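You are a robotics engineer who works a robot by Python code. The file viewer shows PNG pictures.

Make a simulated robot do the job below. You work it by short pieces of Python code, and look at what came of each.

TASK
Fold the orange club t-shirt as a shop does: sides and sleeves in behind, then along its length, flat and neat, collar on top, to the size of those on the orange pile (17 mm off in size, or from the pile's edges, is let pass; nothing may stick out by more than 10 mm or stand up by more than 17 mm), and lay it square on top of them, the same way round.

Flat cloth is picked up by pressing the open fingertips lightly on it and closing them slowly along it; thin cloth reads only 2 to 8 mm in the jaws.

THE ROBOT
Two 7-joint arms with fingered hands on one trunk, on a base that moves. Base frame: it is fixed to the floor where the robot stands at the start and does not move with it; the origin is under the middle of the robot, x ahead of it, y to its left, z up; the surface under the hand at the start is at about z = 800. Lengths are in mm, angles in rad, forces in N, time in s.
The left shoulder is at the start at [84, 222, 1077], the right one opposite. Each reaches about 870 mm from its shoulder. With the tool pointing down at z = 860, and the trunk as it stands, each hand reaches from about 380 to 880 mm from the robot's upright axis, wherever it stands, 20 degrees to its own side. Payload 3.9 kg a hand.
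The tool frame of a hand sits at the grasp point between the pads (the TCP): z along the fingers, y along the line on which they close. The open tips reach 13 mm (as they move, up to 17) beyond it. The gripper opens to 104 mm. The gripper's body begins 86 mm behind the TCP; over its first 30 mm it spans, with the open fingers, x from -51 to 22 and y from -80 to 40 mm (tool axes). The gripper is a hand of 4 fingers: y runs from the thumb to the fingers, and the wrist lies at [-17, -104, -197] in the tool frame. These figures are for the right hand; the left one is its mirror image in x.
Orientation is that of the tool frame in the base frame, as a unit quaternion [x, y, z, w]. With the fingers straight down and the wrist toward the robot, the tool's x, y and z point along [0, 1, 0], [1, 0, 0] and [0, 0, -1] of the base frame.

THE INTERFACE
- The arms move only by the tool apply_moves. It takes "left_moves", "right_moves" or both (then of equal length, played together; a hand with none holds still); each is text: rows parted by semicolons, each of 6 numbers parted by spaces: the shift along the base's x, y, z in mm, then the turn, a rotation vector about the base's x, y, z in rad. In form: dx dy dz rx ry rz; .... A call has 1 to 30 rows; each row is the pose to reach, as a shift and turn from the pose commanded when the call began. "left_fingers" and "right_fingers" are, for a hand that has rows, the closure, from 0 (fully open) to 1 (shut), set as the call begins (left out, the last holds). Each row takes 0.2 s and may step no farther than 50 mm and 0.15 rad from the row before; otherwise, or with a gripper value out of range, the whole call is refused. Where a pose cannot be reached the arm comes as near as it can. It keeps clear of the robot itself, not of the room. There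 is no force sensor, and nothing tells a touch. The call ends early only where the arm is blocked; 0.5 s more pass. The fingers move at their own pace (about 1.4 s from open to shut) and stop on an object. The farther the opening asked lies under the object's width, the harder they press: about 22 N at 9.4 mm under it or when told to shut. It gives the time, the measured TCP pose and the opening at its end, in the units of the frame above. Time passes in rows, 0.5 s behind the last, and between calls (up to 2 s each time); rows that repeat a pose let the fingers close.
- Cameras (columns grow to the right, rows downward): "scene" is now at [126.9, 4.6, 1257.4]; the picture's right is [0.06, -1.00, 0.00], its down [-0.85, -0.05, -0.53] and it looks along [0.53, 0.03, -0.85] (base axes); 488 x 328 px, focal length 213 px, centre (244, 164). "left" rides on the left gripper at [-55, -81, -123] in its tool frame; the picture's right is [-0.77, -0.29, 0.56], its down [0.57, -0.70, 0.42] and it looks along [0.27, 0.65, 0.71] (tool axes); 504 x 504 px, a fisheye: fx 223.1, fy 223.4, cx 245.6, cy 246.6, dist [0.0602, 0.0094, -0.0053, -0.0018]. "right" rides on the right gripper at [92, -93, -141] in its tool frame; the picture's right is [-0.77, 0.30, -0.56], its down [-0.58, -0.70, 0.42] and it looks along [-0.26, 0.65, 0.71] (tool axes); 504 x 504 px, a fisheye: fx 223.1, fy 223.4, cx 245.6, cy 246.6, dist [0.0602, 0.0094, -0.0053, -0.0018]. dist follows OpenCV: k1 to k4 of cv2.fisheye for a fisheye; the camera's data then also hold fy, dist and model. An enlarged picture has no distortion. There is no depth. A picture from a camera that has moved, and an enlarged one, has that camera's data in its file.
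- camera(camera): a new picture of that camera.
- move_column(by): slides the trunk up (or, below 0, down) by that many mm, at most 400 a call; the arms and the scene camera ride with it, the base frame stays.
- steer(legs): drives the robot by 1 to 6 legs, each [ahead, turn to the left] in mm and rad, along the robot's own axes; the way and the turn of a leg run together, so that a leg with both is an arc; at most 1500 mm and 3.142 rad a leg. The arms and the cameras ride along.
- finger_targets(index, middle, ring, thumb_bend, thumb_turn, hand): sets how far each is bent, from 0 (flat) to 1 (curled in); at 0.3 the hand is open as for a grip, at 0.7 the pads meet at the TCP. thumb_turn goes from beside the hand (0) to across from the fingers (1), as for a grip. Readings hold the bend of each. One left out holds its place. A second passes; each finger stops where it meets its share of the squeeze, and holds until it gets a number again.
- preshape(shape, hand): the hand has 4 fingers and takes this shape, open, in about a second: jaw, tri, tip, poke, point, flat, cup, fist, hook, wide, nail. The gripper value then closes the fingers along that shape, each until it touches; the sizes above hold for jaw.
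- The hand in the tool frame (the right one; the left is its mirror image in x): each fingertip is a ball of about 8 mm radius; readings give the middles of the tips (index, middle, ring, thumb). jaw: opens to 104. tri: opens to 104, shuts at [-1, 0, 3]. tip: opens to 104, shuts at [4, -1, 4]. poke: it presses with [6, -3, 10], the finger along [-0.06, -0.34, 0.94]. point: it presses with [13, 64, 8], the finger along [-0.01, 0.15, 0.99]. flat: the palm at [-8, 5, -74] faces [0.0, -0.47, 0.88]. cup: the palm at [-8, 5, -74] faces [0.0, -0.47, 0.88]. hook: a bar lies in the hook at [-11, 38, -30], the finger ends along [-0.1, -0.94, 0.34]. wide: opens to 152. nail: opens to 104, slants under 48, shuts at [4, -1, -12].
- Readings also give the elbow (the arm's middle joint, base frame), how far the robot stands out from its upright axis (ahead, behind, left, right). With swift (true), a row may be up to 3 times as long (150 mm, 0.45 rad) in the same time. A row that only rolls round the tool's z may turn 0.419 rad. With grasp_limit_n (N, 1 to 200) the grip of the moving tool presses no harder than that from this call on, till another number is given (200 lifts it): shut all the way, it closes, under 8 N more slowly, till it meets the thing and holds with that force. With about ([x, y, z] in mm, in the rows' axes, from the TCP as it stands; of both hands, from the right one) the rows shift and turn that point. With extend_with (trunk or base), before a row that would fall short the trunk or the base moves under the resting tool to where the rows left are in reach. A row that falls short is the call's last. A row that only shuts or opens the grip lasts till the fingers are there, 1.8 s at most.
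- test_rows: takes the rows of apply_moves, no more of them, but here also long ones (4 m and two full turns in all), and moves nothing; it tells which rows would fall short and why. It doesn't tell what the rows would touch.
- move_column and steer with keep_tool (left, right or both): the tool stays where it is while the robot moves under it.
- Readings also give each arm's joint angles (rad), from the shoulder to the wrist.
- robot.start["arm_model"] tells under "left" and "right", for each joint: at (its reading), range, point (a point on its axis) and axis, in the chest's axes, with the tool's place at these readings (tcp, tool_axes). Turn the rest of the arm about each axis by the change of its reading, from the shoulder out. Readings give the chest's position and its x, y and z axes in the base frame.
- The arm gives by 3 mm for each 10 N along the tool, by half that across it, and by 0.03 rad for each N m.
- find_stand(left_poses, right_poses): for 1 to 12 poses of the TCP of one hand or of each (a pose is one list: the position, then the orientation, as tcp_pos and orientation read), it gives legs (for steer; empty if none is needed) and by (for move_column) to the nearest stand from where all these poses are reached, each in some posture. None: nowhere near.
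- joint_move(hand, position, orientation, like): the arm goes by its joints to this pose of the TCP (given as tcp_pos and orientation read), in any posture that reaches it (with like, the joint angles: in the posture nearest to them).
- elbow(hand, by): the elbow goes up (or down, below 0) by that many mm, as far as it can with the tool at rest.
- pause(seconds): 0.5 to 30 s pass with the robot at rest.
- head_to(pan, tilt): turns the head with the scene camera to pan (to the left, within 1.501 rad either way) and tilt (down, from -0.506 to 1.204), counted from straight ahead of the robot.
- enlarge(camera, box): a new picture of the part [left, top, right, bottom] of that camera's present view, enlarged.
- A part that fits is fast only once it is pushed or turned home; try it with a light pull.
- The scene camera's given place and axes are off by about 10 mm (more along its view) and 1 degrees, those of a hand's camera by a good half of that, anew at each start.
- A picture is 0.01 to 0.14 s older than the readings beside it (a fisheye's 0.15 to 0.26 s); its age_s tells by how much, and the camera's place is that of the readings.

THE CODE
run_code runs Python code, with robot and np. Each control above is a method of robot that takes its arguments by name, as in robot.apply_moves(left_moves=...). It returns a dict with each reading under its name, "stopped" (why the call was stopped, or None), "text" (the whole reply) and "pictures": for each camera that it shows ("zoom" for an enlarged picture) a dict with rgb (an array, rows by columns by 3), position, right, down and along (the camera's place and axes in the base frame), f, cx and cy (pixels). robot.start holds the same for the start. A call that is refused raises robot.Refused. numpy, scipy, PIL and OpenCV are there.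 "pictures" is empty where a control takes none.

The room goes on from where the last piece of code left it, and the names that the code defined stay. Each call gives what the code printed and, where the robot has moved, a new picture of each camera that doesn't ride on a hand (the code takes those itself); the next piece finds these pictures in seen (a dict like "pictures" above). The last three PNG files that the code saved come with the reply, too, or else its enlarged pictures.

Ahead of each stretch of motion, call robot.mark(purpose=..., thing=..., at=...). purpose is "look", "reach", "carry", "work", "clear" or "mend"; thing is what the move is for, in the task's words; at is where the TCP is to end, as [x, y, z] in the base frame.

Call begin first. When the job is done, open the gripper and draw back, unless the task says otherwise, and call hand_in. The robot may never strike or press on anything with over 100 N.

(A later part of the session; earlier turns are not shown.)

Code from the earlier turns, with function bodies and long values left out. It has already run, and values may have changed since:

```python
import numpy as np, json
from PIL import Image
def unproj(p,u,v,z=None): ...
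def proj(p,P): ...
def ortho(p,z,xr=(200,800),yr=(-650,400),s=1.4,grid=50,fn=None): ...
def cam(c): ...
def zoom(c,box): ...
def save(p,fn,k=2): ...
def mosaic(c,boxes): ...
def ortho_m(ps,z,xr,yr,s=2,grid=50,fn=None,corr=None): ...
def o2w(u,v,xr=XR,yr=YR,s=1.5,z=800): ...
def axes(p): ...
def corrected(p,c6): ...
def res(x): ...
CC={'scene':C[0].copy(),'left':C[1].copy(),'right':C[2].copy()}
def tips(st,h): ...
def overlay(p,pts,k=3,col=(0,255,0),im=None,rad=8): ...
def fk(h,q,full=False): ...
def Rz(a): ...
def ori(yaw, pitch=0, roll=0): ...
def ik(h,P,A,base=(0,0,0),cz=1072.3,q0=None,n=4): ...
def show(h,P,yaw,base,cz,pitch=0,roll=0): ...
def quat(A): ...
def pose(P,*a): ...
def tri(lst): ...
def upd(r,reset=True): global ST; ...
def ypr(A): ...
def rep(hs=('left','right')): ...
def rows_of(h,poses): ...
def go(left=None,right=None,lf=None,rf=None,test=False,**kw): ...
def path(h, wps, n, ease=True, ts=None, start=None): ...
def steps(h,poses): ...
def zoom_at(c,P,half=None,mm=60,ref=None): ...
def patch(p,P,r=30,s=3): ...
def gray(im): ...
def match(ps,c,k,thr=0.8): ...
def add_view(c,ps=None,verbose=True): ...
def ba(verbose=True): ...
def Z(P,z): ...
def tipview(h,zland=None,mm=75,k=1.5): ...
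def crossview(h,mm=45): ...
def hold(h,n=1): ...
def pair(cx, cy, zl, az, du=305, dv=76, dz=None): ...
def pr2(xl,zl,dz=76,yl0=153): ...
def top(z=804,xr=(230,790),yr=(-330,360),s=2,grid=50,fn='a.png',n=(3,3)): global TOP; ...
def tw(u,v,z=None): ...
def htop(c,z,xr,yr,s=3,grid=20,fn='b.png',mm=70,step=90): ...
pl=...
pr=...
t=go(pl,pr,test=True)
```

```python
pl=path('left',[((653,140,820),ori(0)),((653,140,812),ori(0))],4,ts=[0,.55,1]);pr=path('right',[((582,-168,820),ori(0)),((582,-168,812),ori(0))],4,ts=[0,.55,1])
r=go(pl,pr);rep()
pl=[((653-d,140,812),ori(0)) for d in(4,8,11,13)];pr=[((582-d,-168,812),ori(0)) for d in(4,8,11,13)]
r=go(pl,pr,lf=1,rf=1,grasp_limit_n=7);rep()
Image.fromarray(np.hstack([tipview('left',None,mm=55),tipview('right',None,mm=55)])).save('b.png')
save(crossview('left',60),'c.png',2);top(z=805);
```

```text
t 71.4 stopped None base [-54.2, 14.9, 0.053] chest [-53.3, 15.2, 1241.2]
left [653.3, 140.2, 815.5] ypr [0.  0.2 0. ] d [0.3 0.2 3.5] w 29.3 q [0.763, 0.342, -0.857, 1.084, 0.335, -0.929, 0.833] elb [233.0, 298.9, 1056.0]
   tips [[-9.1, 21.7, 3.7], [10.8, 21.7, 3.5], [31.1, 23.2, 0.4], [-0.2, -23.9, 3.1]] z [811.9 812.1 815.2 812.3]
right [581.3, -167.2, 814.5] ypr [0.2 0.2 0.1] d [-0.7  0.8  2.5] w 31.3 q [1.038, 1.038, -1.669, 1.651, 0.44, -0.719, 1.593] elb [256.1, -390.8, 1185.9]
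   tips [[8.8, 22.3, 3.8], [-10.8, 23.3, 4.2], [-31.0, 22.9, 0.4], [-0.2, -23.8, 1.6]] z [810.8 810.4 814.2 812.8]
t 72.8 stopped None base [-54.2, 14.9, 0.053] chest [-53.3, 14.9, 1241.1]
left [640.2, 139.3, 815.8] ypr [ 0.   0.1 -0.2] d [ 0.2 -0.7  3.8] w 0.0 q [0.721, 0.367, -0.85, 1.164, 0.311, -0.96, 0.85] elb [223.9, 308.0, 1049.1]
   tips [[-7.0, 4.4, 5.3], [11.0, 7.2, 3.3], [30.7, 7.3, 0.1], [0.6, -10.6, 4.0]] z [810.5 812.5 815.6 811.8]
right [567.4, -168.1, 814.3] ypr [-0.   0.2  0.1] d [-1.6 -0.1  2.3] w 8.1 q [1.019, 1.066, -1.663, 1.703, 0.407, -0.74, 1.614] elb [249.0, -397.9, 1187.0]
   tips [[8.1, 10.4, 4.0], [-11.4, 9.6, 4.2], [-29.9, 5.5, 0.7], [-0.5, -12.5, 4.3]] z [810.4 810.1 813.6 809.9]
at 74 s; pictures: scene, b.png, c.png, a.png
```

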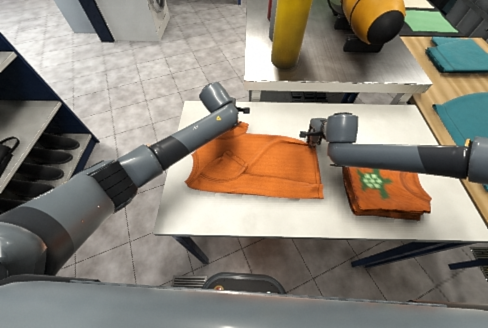

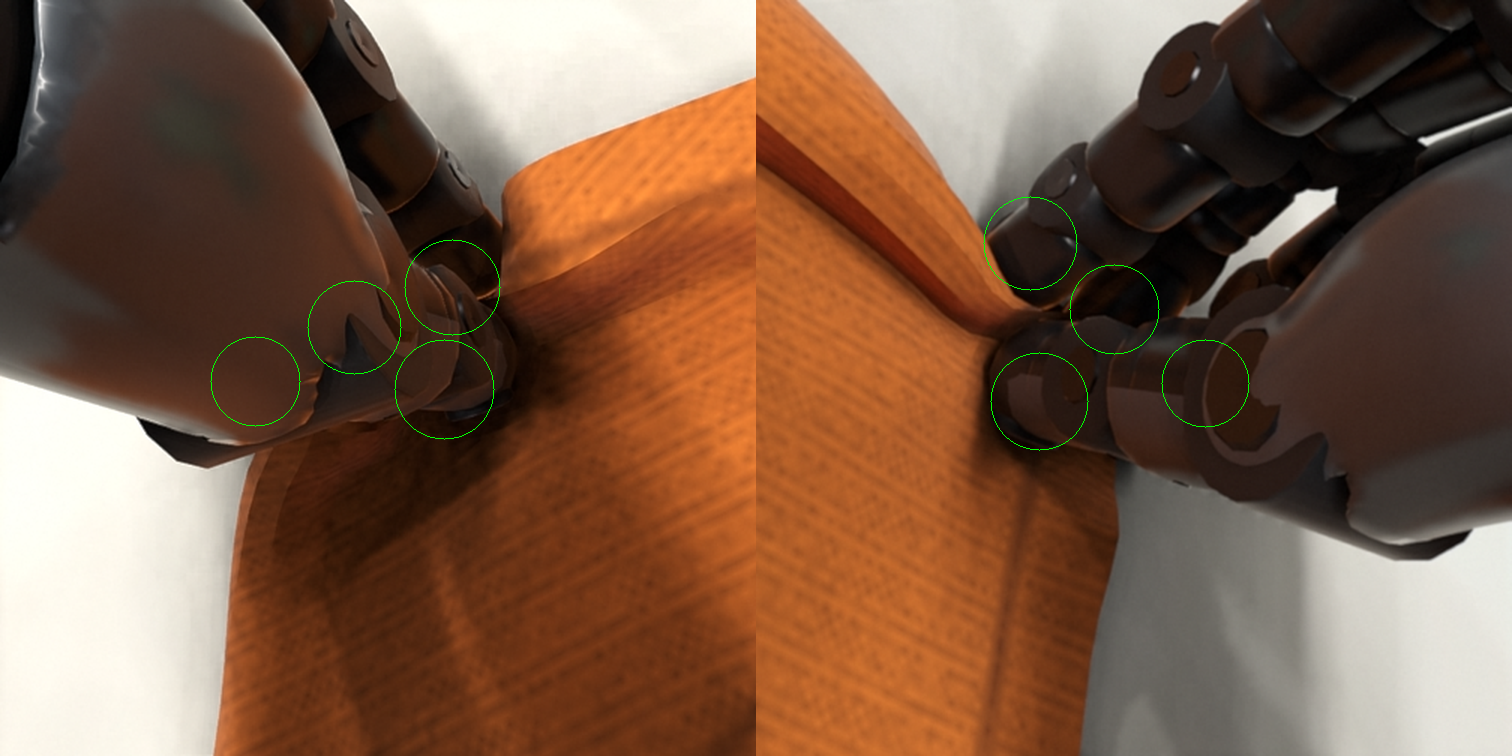

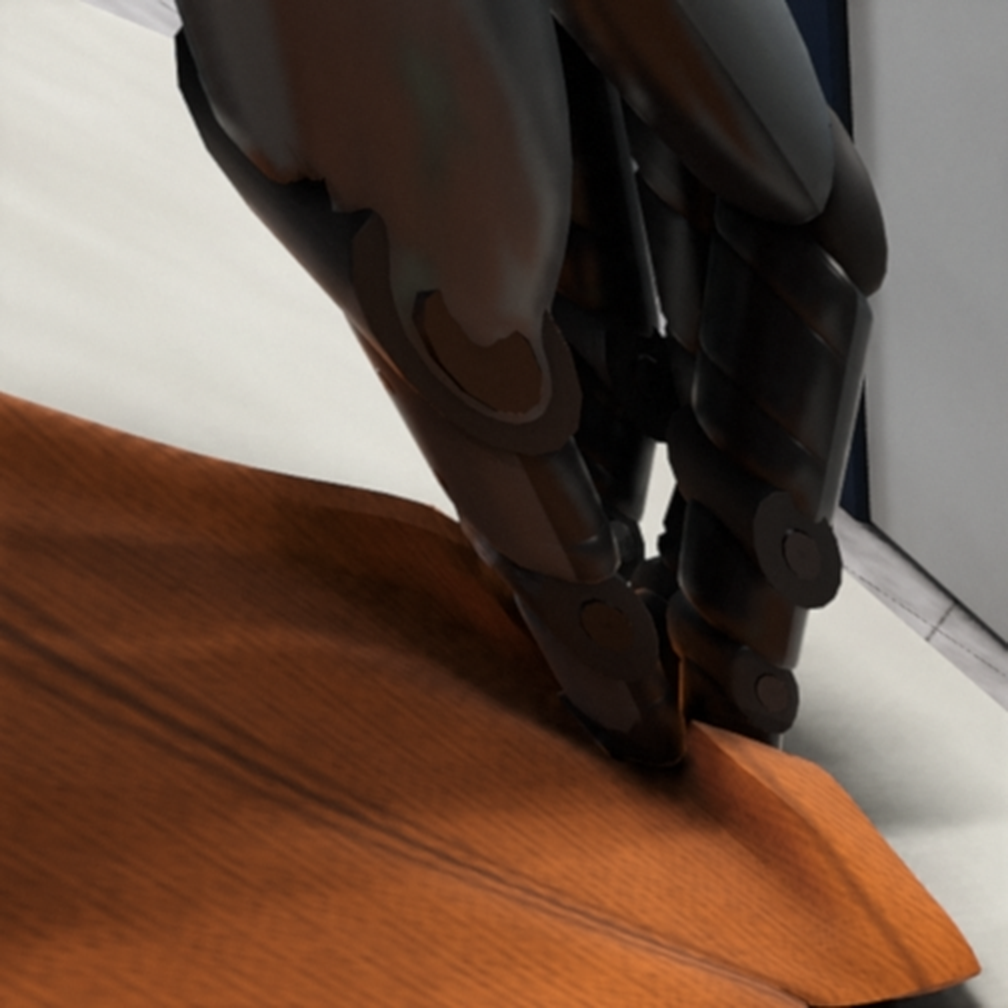

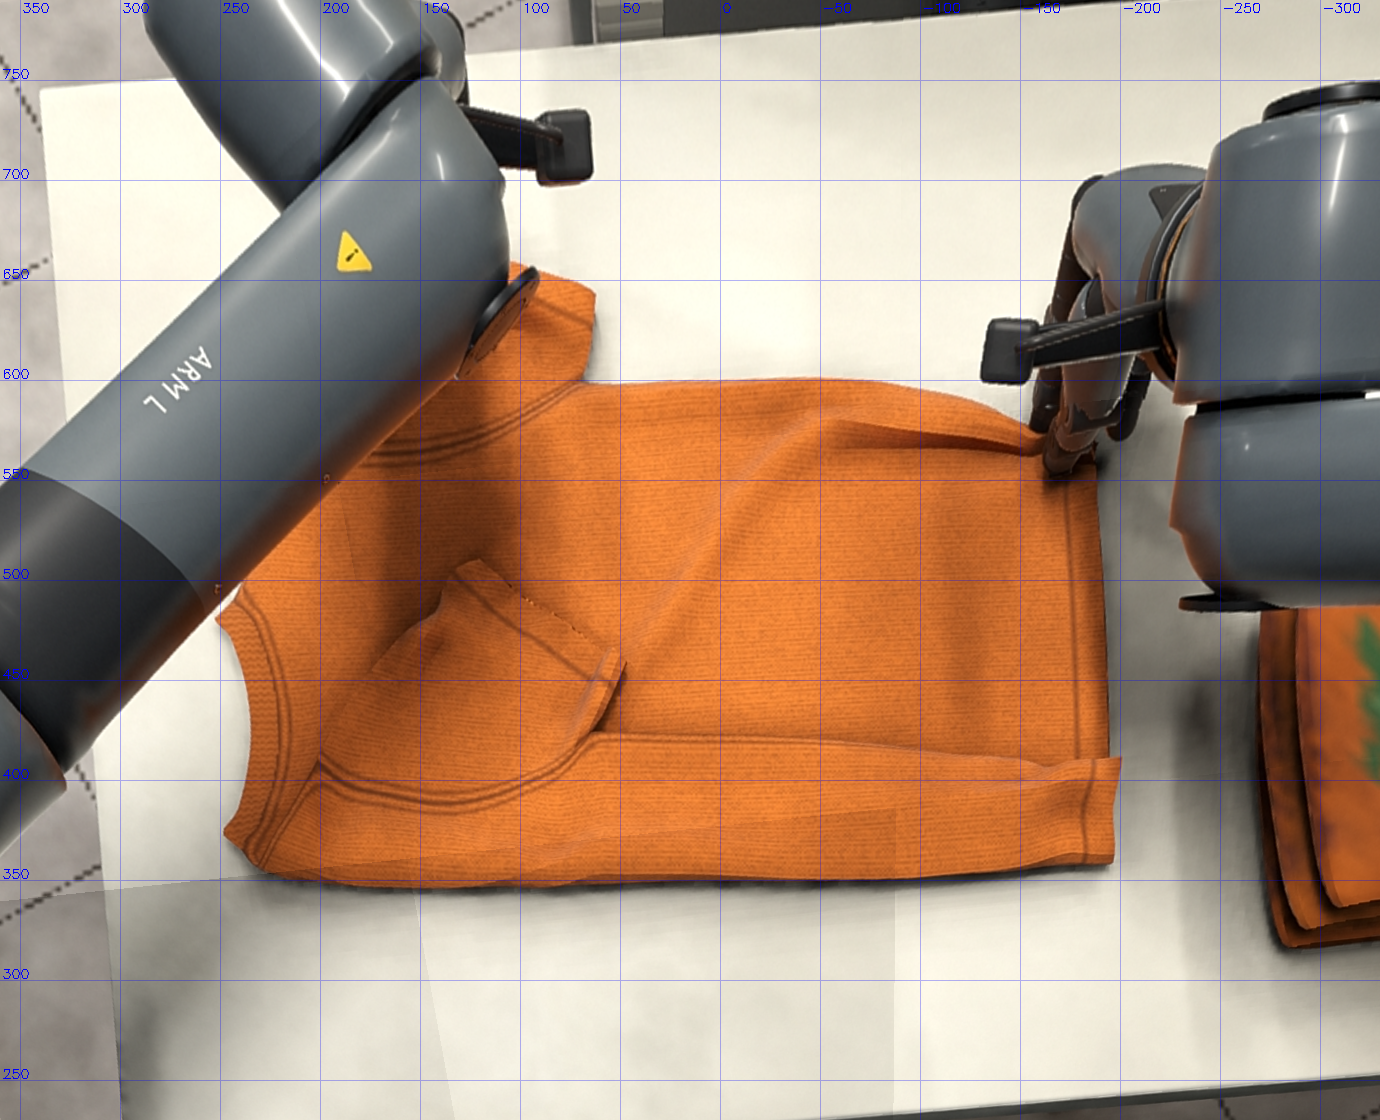

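```python
robot.mark(purpose='work',thing='orange club t-shirt (fold second side and sleeve in)',at=[430,138,838])
WL=[((618,140,862),ori(0,9)),((572,139,902),ori(0,20)),((525,139,915),ori(0,30)),((482,138,890),ori(0,37)),((455,138,862),ori(0,40))]
WR=[((563,-168,834),ori(0,9)),((554,-168,849),ori(0,20)),((544,-168,856),ori(0,30)),((534,-168,851),ori(0,37)),((527,-168,845),ori(0,40))]
ts=[0,.22,.45,.65,.85,1]
pl=hold('left')+path('left',WL,15,ts=ts);pr=hold('right')+path('right',WR,15,ts=ts)
print(steps('left',pl),steps('right',pr),[round(np.linalg.norm(a[0]-b[0])) for a,b in zip(pl,pr)]);t=go(pl,pr,test=True)
if 'every row' in t['text']:
    r=go(pl,pr,lf=1,rf=1,grasp_limit_n=11);rep()
    top(z=808);save(cam('left'),'l.png');save(cam('right'),'r.png')
```

```text
(np.float64(22.335740687951635), 0.06925909730136227) (np.float64(8.378584156677727), 0.06925909730136227) [316, 316, 316, 315, 314, 313, 312, 312, 312, 313, 313, 313, 313, 314, 315, 315]
every row is in reach
left fingertips at the last pose, as now bent (base frame): [[461.0, 131.0, 862.0], [461.0, 149.0, 862.0], [455.0, 167.0, 862.0], [450.0, 139.0, 853.0]]
right fingertips at the last pose, as now bent (base frame): [[532.0, -161.0, 845.0], [532.0, -179.0, 845.0], [527.0, -197.0, 845.0], [519.0, -168.0, 835.0]]
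t 77.2 stopped None base [-54.3, 14.9, 0.053] chest [-52.1, 15.1, 1241.5]
left [454.7, 137.9, 862.0] ypr [-0.2 39.7  0.1] d [-0.3 -0.1  0. ] w 0.0 q [-0.042, 0.627, -0.866, 1.847, -1.107, -0.801, 1.676] elb [6.0, 393.1, 994.1]
   tips [[-7.0, 3.9, 4.2], [11.0, 3.8, 4.8], [29.5, 0.1, -0.1], [2.2, -7.7, 3.7]] z [861.3 860.7 862.2 854.2]
right [526.1, -168.0, 845.7] ypr [ 0.  39.8  0. ] d [-0.9  0.   0.7] w 0.0 q [0.625, 1.105, -1.546, 1.754, -0.815, -1.079, 2.299] elb [182.0, -428.1, 1128.9]
   tips [[7.2, 3.9, 4.0], [-11.7, 5.2, 5.2], [-29.1, -0.2, 1.6], [-0.7, -10.0, 4.8]] z [845.1 845.  844.3 835.6]
at 78 s; pictures: scene, a.png, l.png, r.png
```

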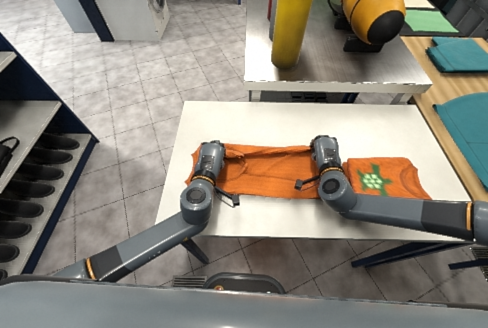

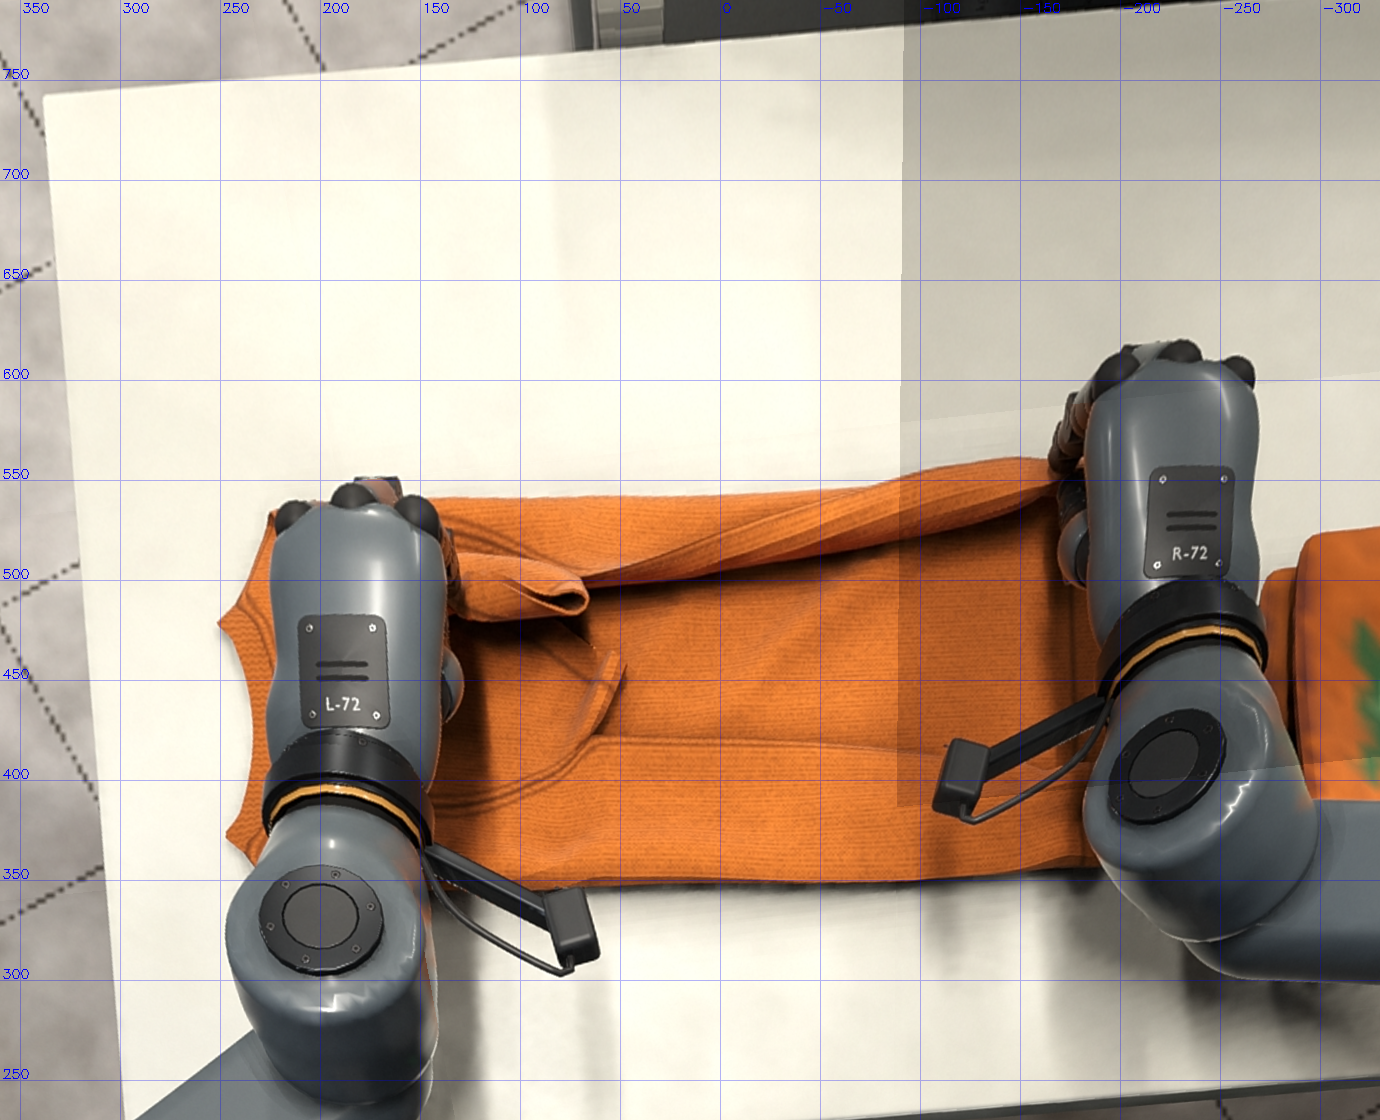

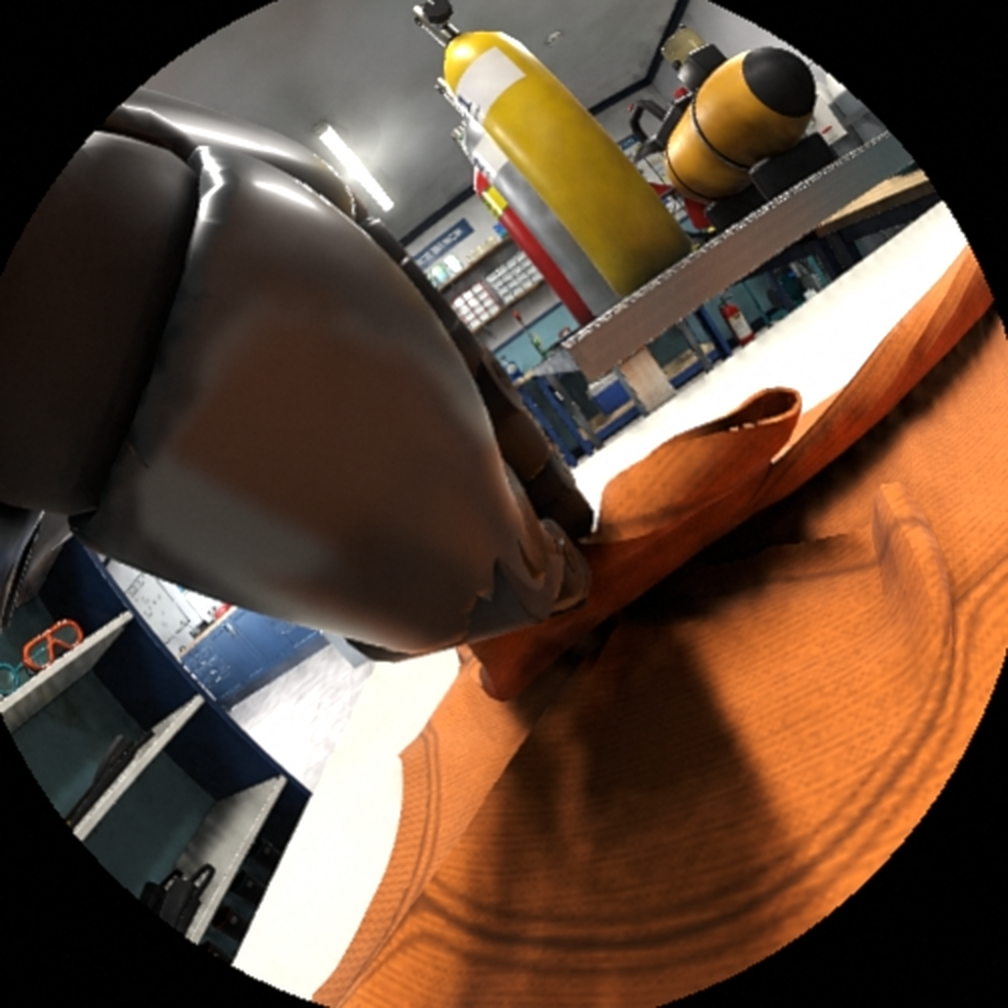

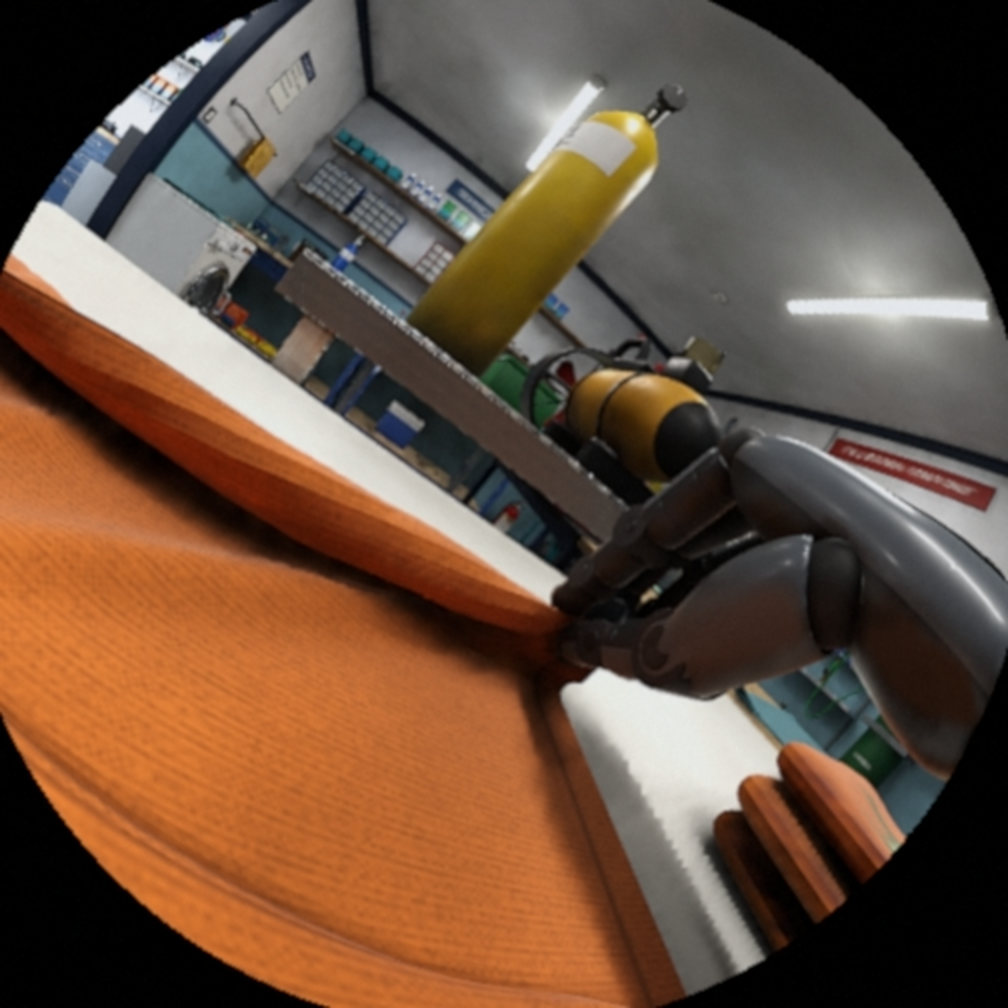

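```python
pl=path('left',[((435,137,848),ori(0,40)),((420,137,836),ori(0,40))],5,ts=[0,.55,1]);pr=path('right',[((515,-168,842),ori(0,40)),((504,-168,833),ori(0,40))],5,ts=[0,.55,1])
r=go(pl,pr);rep()
top(z=810,xr=(300,620),yr=(-280,300),s=2.5,grid=20);save(cam('left'),'l.png');save(cam('right'),'r.png')
```

```text
t 79.1 stopped None base [-54.2, 14.9, 0.053] chest [-52.0, 15.0, 1241.5]
left [420.0, 137.7, 835.9] ypr [-0.1 39.6 -0.1] d [-0.   0.7 -0.1] w 0.0 q [-0.117, 0.646, -0.892, 1.831, -1.243, -0.806, 1.794] elb [-17.1, 395.9, 996.9]
   tips [[-7.0, 3.9, 4.2], [11.0, 3.8, 4.8], [29.5, 0.1, -0.1], [2.2, -7.7, 3.7]] z [835.2 834.6 836.  828.1]
right [503.7, -168.4, 833.3] ypr [ 0.  39.8  0. ] d [-0.3 -0.4  0.3] w 0.0 q [0.579, 1.105, -1.557, 1.77, -0.859, -1.115, 2.313] elb [173.0, -431.2, 1123.1]
   tips [[7.2, 3.9, 4.0], [-11.7, 5.2, 5.2], [-29.1, -0.2, 1.6], [-0.7, -10.0, 4.8]] z [832.7 832.6 831.9 823.2]
at 79 s; pictures: scene, a.png, l.png, r.png
```

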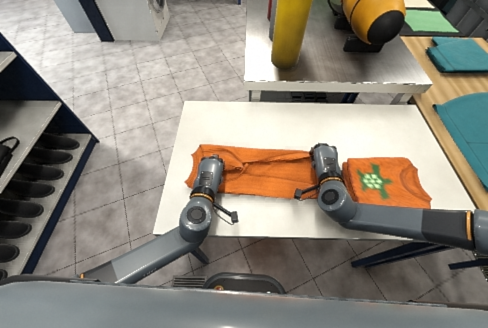

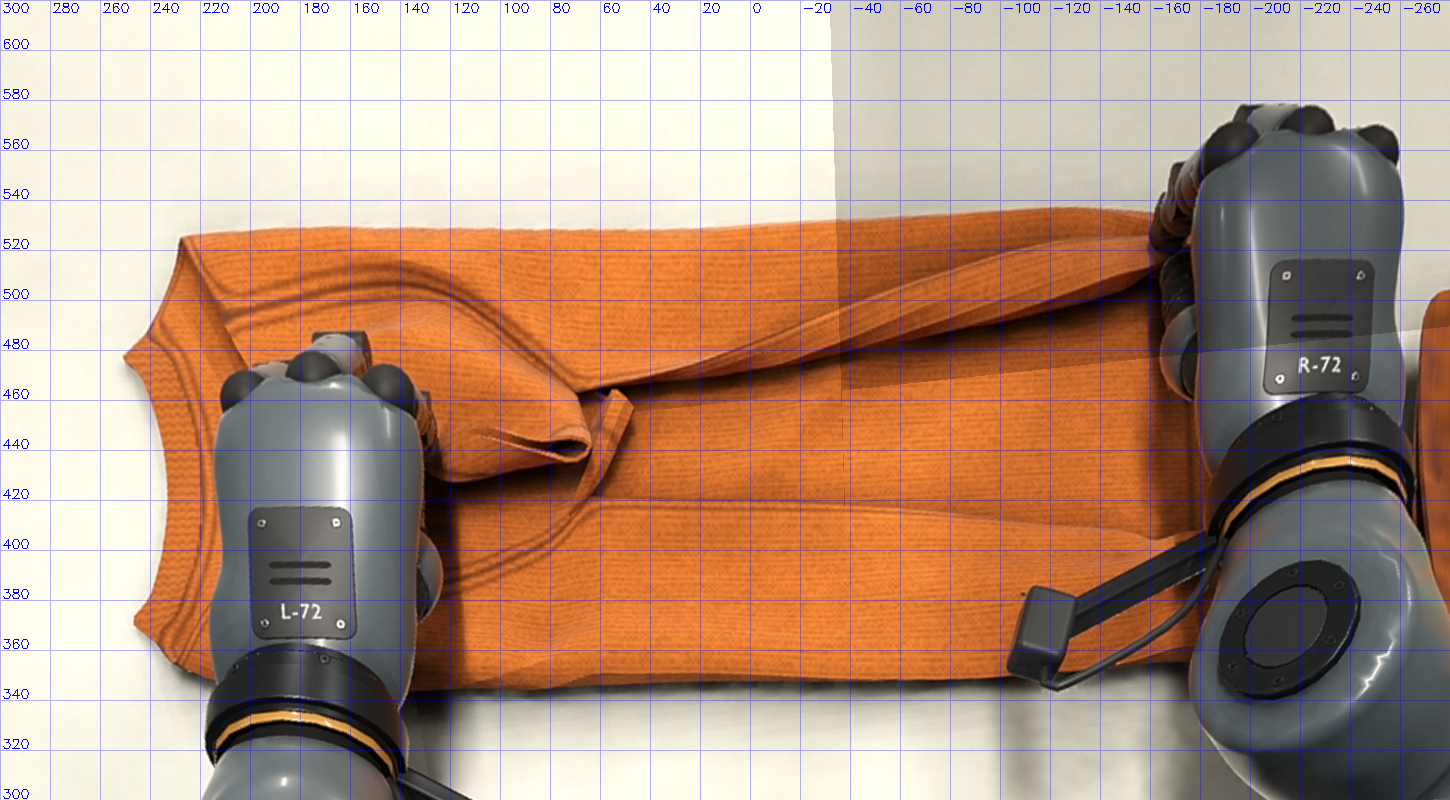

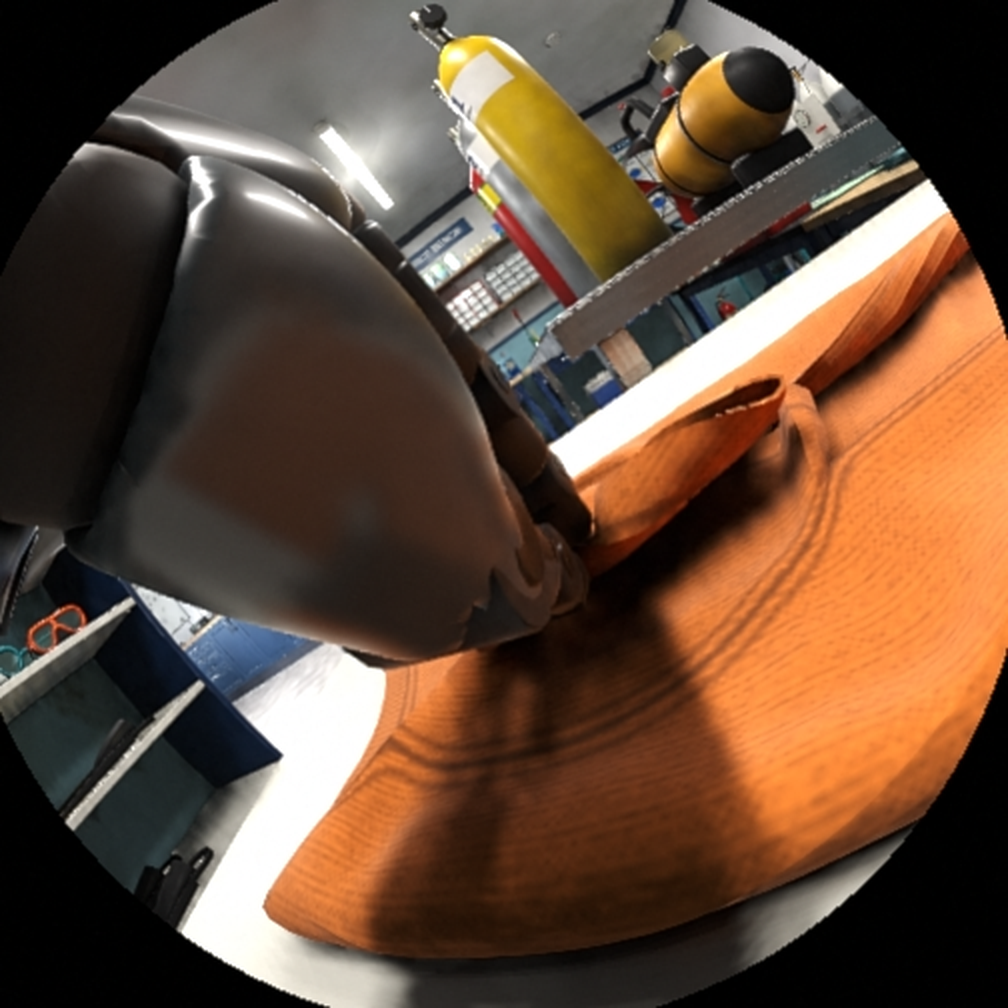

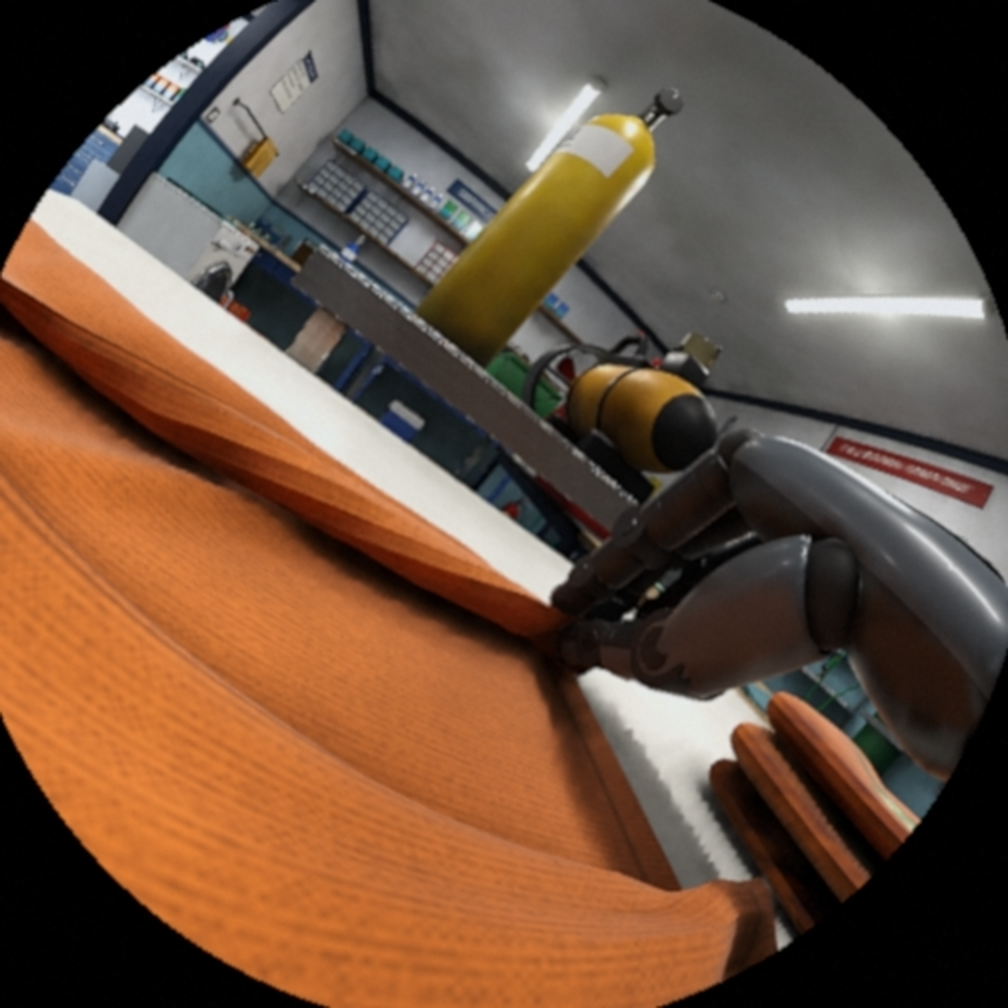

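```python
pl=path('left',[((412,137,834),ori(0,40))],2);pr=path('right',[((495,-168,831),ori(0,40))],2)
r=go(pl,pr)
robot.mark(purpose='clear',thing='orange club t-shirt (second side)',at=[385,137,880])
pl=[((410,137,835),ori(0,39)),((407,137,836),ori(0,37)),((404,137,836),ori(0,35))];pr=[((493,-168,832),ori(0,39)),((490,-168,833),ori(0,37)),((487,-168,833),ori(0,35))]
r=go(pl,pr,lf=0.75,rf=0.75);rep()
top(z=810,xr=(300,620),yr=(-280,300),s=2.5,grid=20);
Image.fromarray(np.hstack([tipview('left',None,mm=70),tipview('right',None,mm=70)])).save('b.png')
```

```text
t 81.2 stopped None base [-54.3, 14.9, 0.053] chest [-52.1, 15.1, 1241.9]
left [403.4, 137.0, 835.8] ypr [-0.1 35.  -0.1] d [-0.6  0.  -0.2] w 24.9 q [-0.143, 0.667, -0.908, 1.911, -1.114, -0.831, 1.672] elb [-25.0, 400.2, 1001.1]
   tips [[-9.0, 20.4, 5.0], [10.9, 20.5, 4.5], [31.1, 20.3, 0.0], [-0.1, -22.5, 2.7]] z [843.4 843.9 847.4 820.7]
right [486.5, -167.4, 833.7] ypr [-0.1 34.9  0. ] d [-0.5  0.6  0.7] w 24.6 q [0.59, 1.154, -1.574, 1.862, -0.768, -1.096, 2.253] elb [170.1, -438.0, 1135.0]
   tips [[9.0, 21.2, 4.4], [-11.2, 20.4, 3.8], [-30.6, 20.9, 0.1], [-0.6, -22.2, 3.0]] z [842.2 842.2 845.6 818.5]
at 81 s; pictures: scene, a.png, b.png
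```

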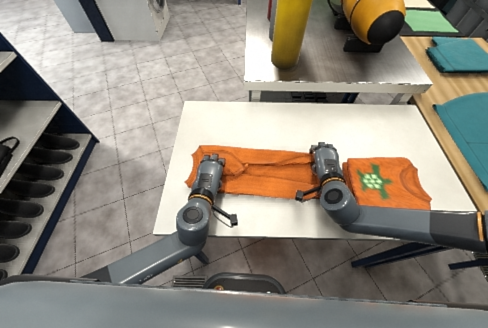

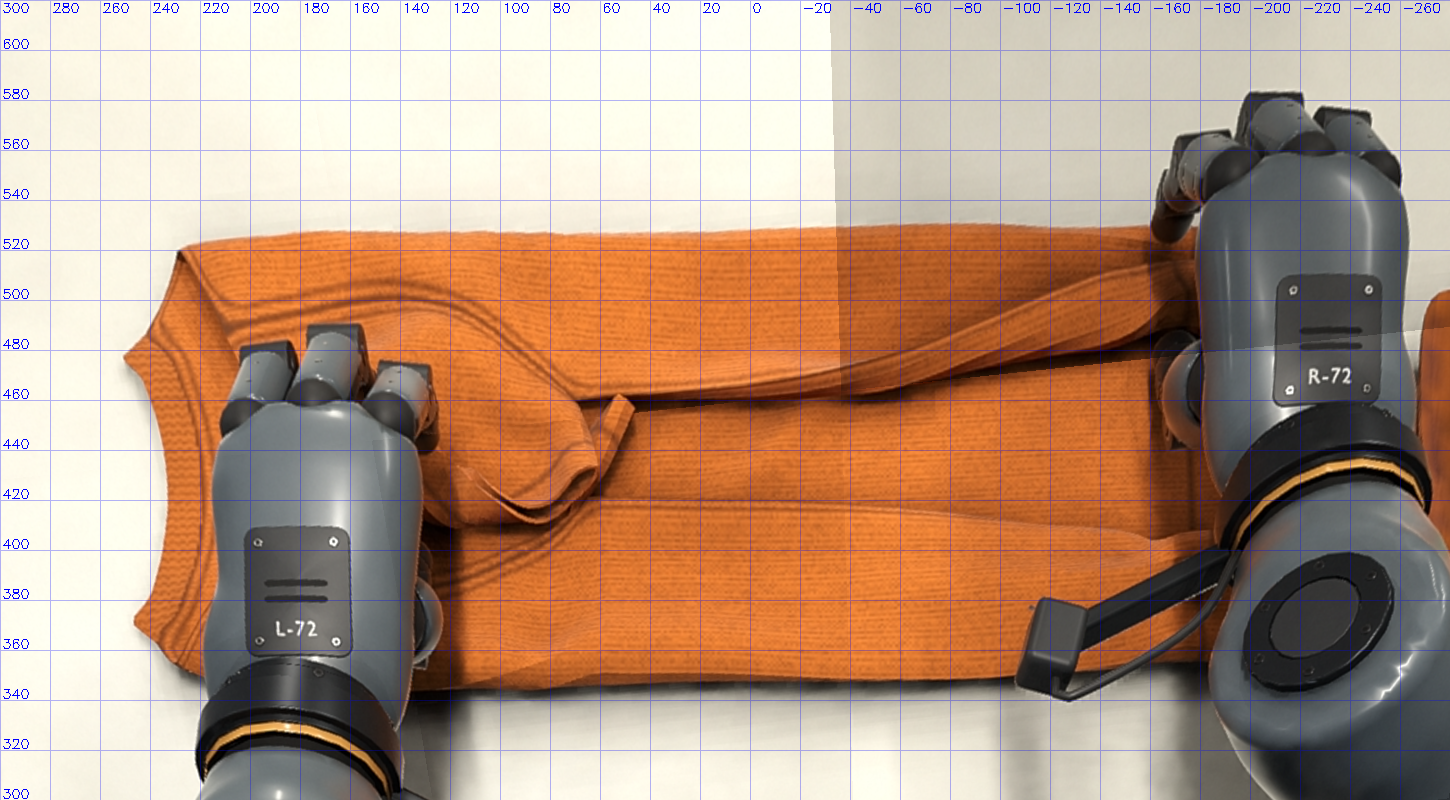

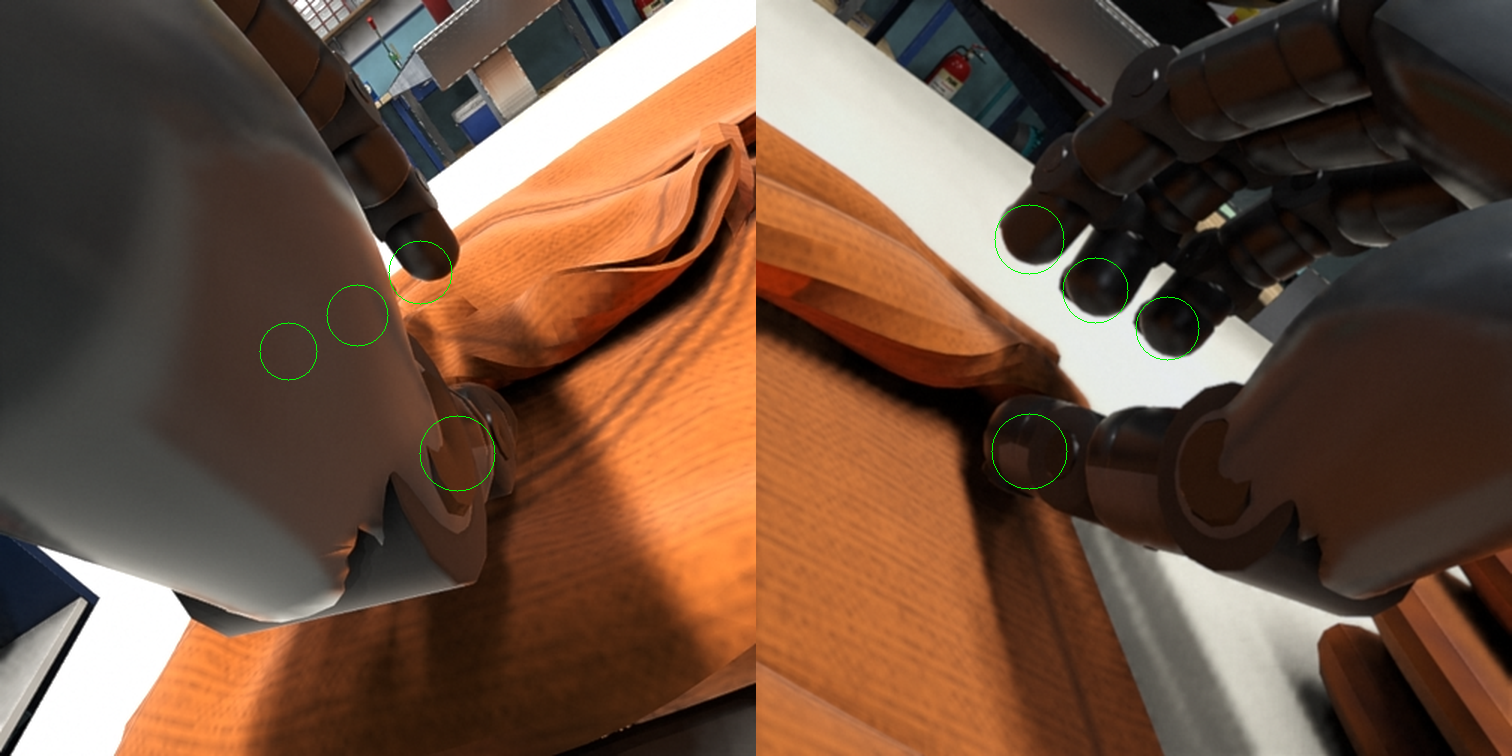

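```python
a=zoom_at('left',(500,-150,815),mm=60);b=zoom_at('left',(420,110,818),mm=45);c=zoom_at('right',(495,-140,818),mm=50)
save(a,'a.png',2);save(b,'b.png',2);save(c,'c.png',2)
```

```text
at 81 s; pictures: a.png, b.png, c.png
```

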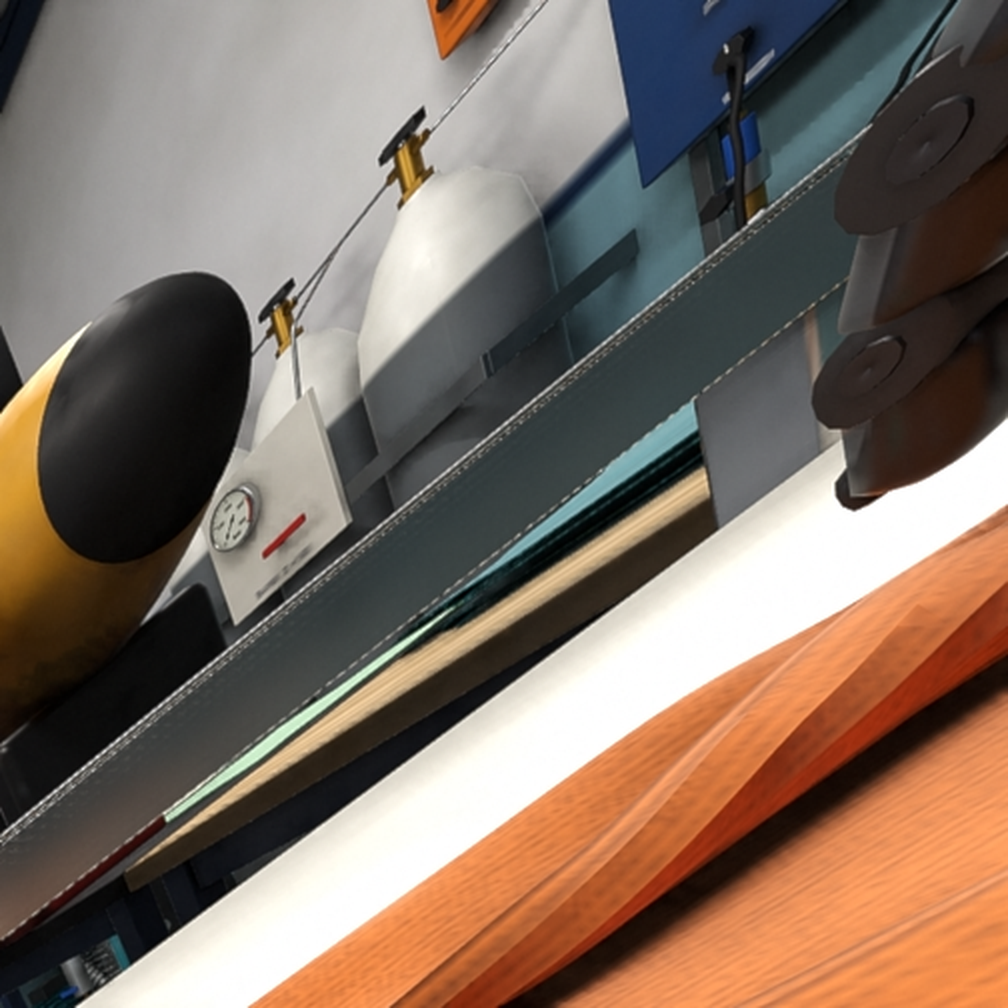

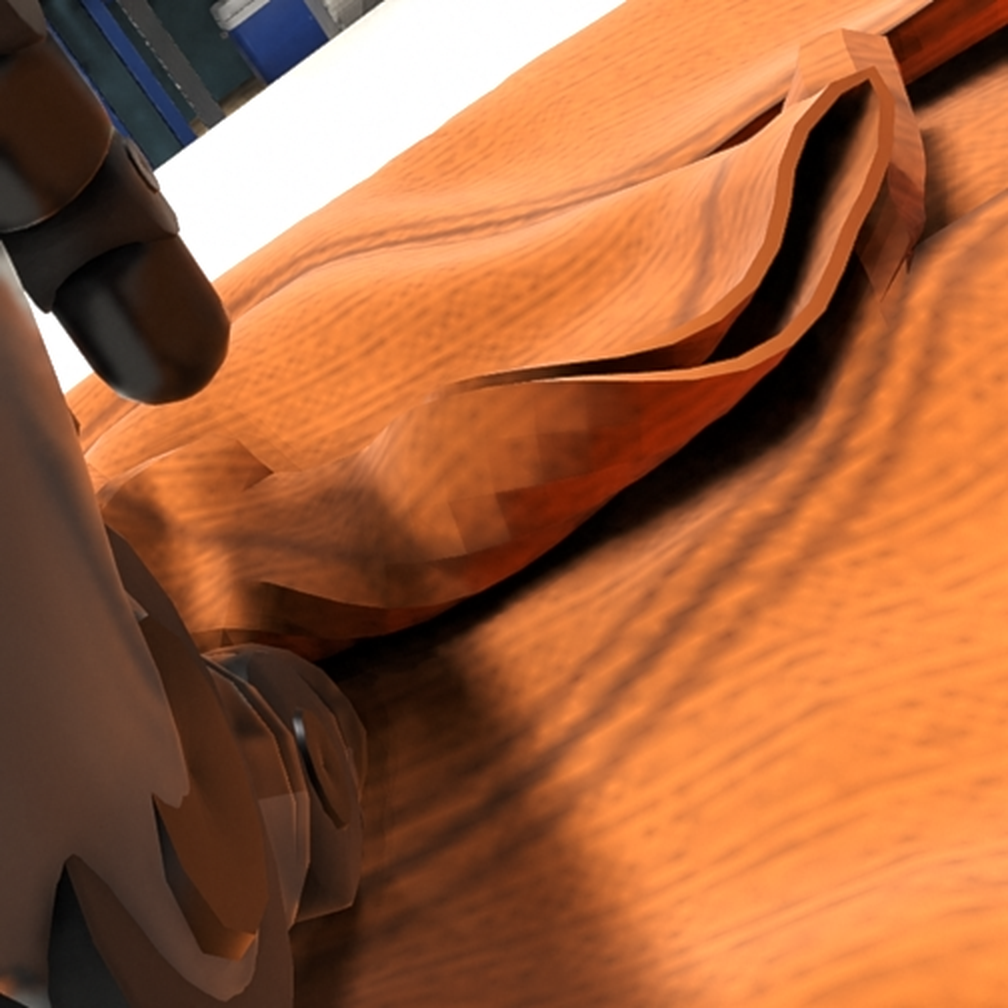

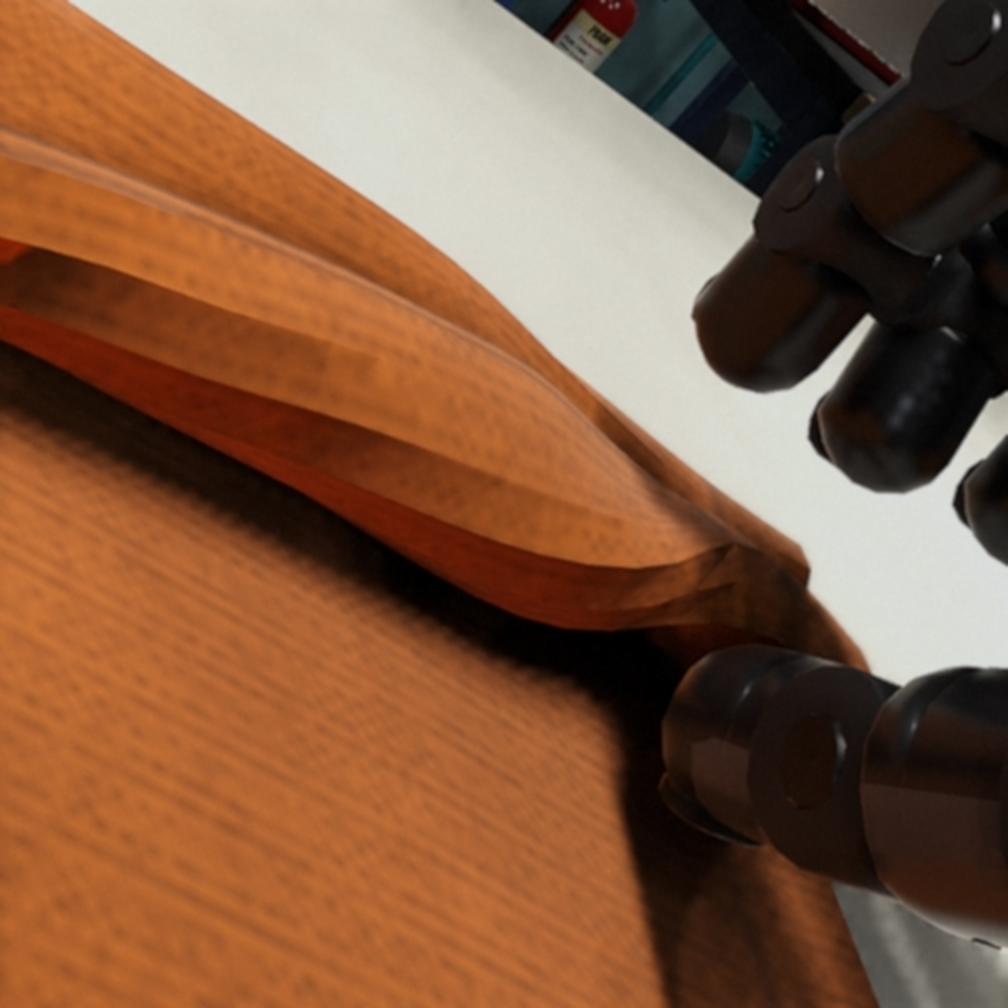

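```python
robot.mark(purpose='reach',thing='orange club t-shirt (curled tips of the second side)',at=[450,130,820])
pl=path('left',[((402,137,858),ori(0,27)),((425,134,868),ori(0,12)),((450,131,858),ori(0,0))],8,ts=[0,.3,.65,1]);pr=path('right',[((485,-168,856),ori(0,27)),((500,-165,866),ori(0,12)),((516,-162,858),ori(0,0))],8,ts=[0,.3,.65,1])
print(steps('left',pl),steps('right',pr))
r=go(pl,pr,lf=0.8,rf=0.8);rep()
top(z=812,xr=(300,620),yr=(-280,300),s=2.5,grid=20);
def hortho(c,P,z,r=80,s=5,fn='b.png',grid=20):
    p=zoom_at(c,(P[0],P[1],z),mm=r*1.05)
    return ortho_m([corrected(cam(c),CC[c]),corrected(p,CC[c])],z,(P[0]-r,P[0]+r),(P[1]-r,P[1]+r),s,grid,fn)
hortho('left',(430,125),818,fn='b.png');hortho('right',(490,-140),818,fn='c.png');
```

```text
(np.float64(13.866993289433703), 0.12466637514245223) (np.float64(10.933343578052034), 0.12466637514245223)
t 83.4 stopped None base [-54.3, 14.9, 0.053] chest [-52.1, 15.0, 1242.2]
left [449.7, 130.5, 858.1] ypr [ 0.   0.2 -0.2] d [-0.3 -0.5  0.1] w 20.6 q [0.225, 0.559, -0.806, 2.021, 0.03, -1.33, 0.956] elb [89.0, 377.0, 997.1]
   tips [[-8.0, 18.8, 4.3], [11.4, 18.0, 4.2], [31.0, 19.0, 0.1], [-0.3, -18.5, 2.5]] z [853.9 853.9 858.  855.5]
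right [514.9, -161.9, 859.0] ypr [ 0.2 -0.  -0.2] d [-1.1  0.1  1. ] w 19.4 q [0.958, 1.223, -1.567, 2.002, 0.379, -0.895, 1.606] elb [219.1, -430.1, 1205.1]
   tips [[7.1, 18.1, 4.7], [-10.4, 18.5, 3.8], [-30.8, 17.9, 0.2], [0.2, -20.0, 3.3]] z [854.3 855.2 858.9 855.7]
at 83 s; pictures: scene, a.png, b.png, c.png
```

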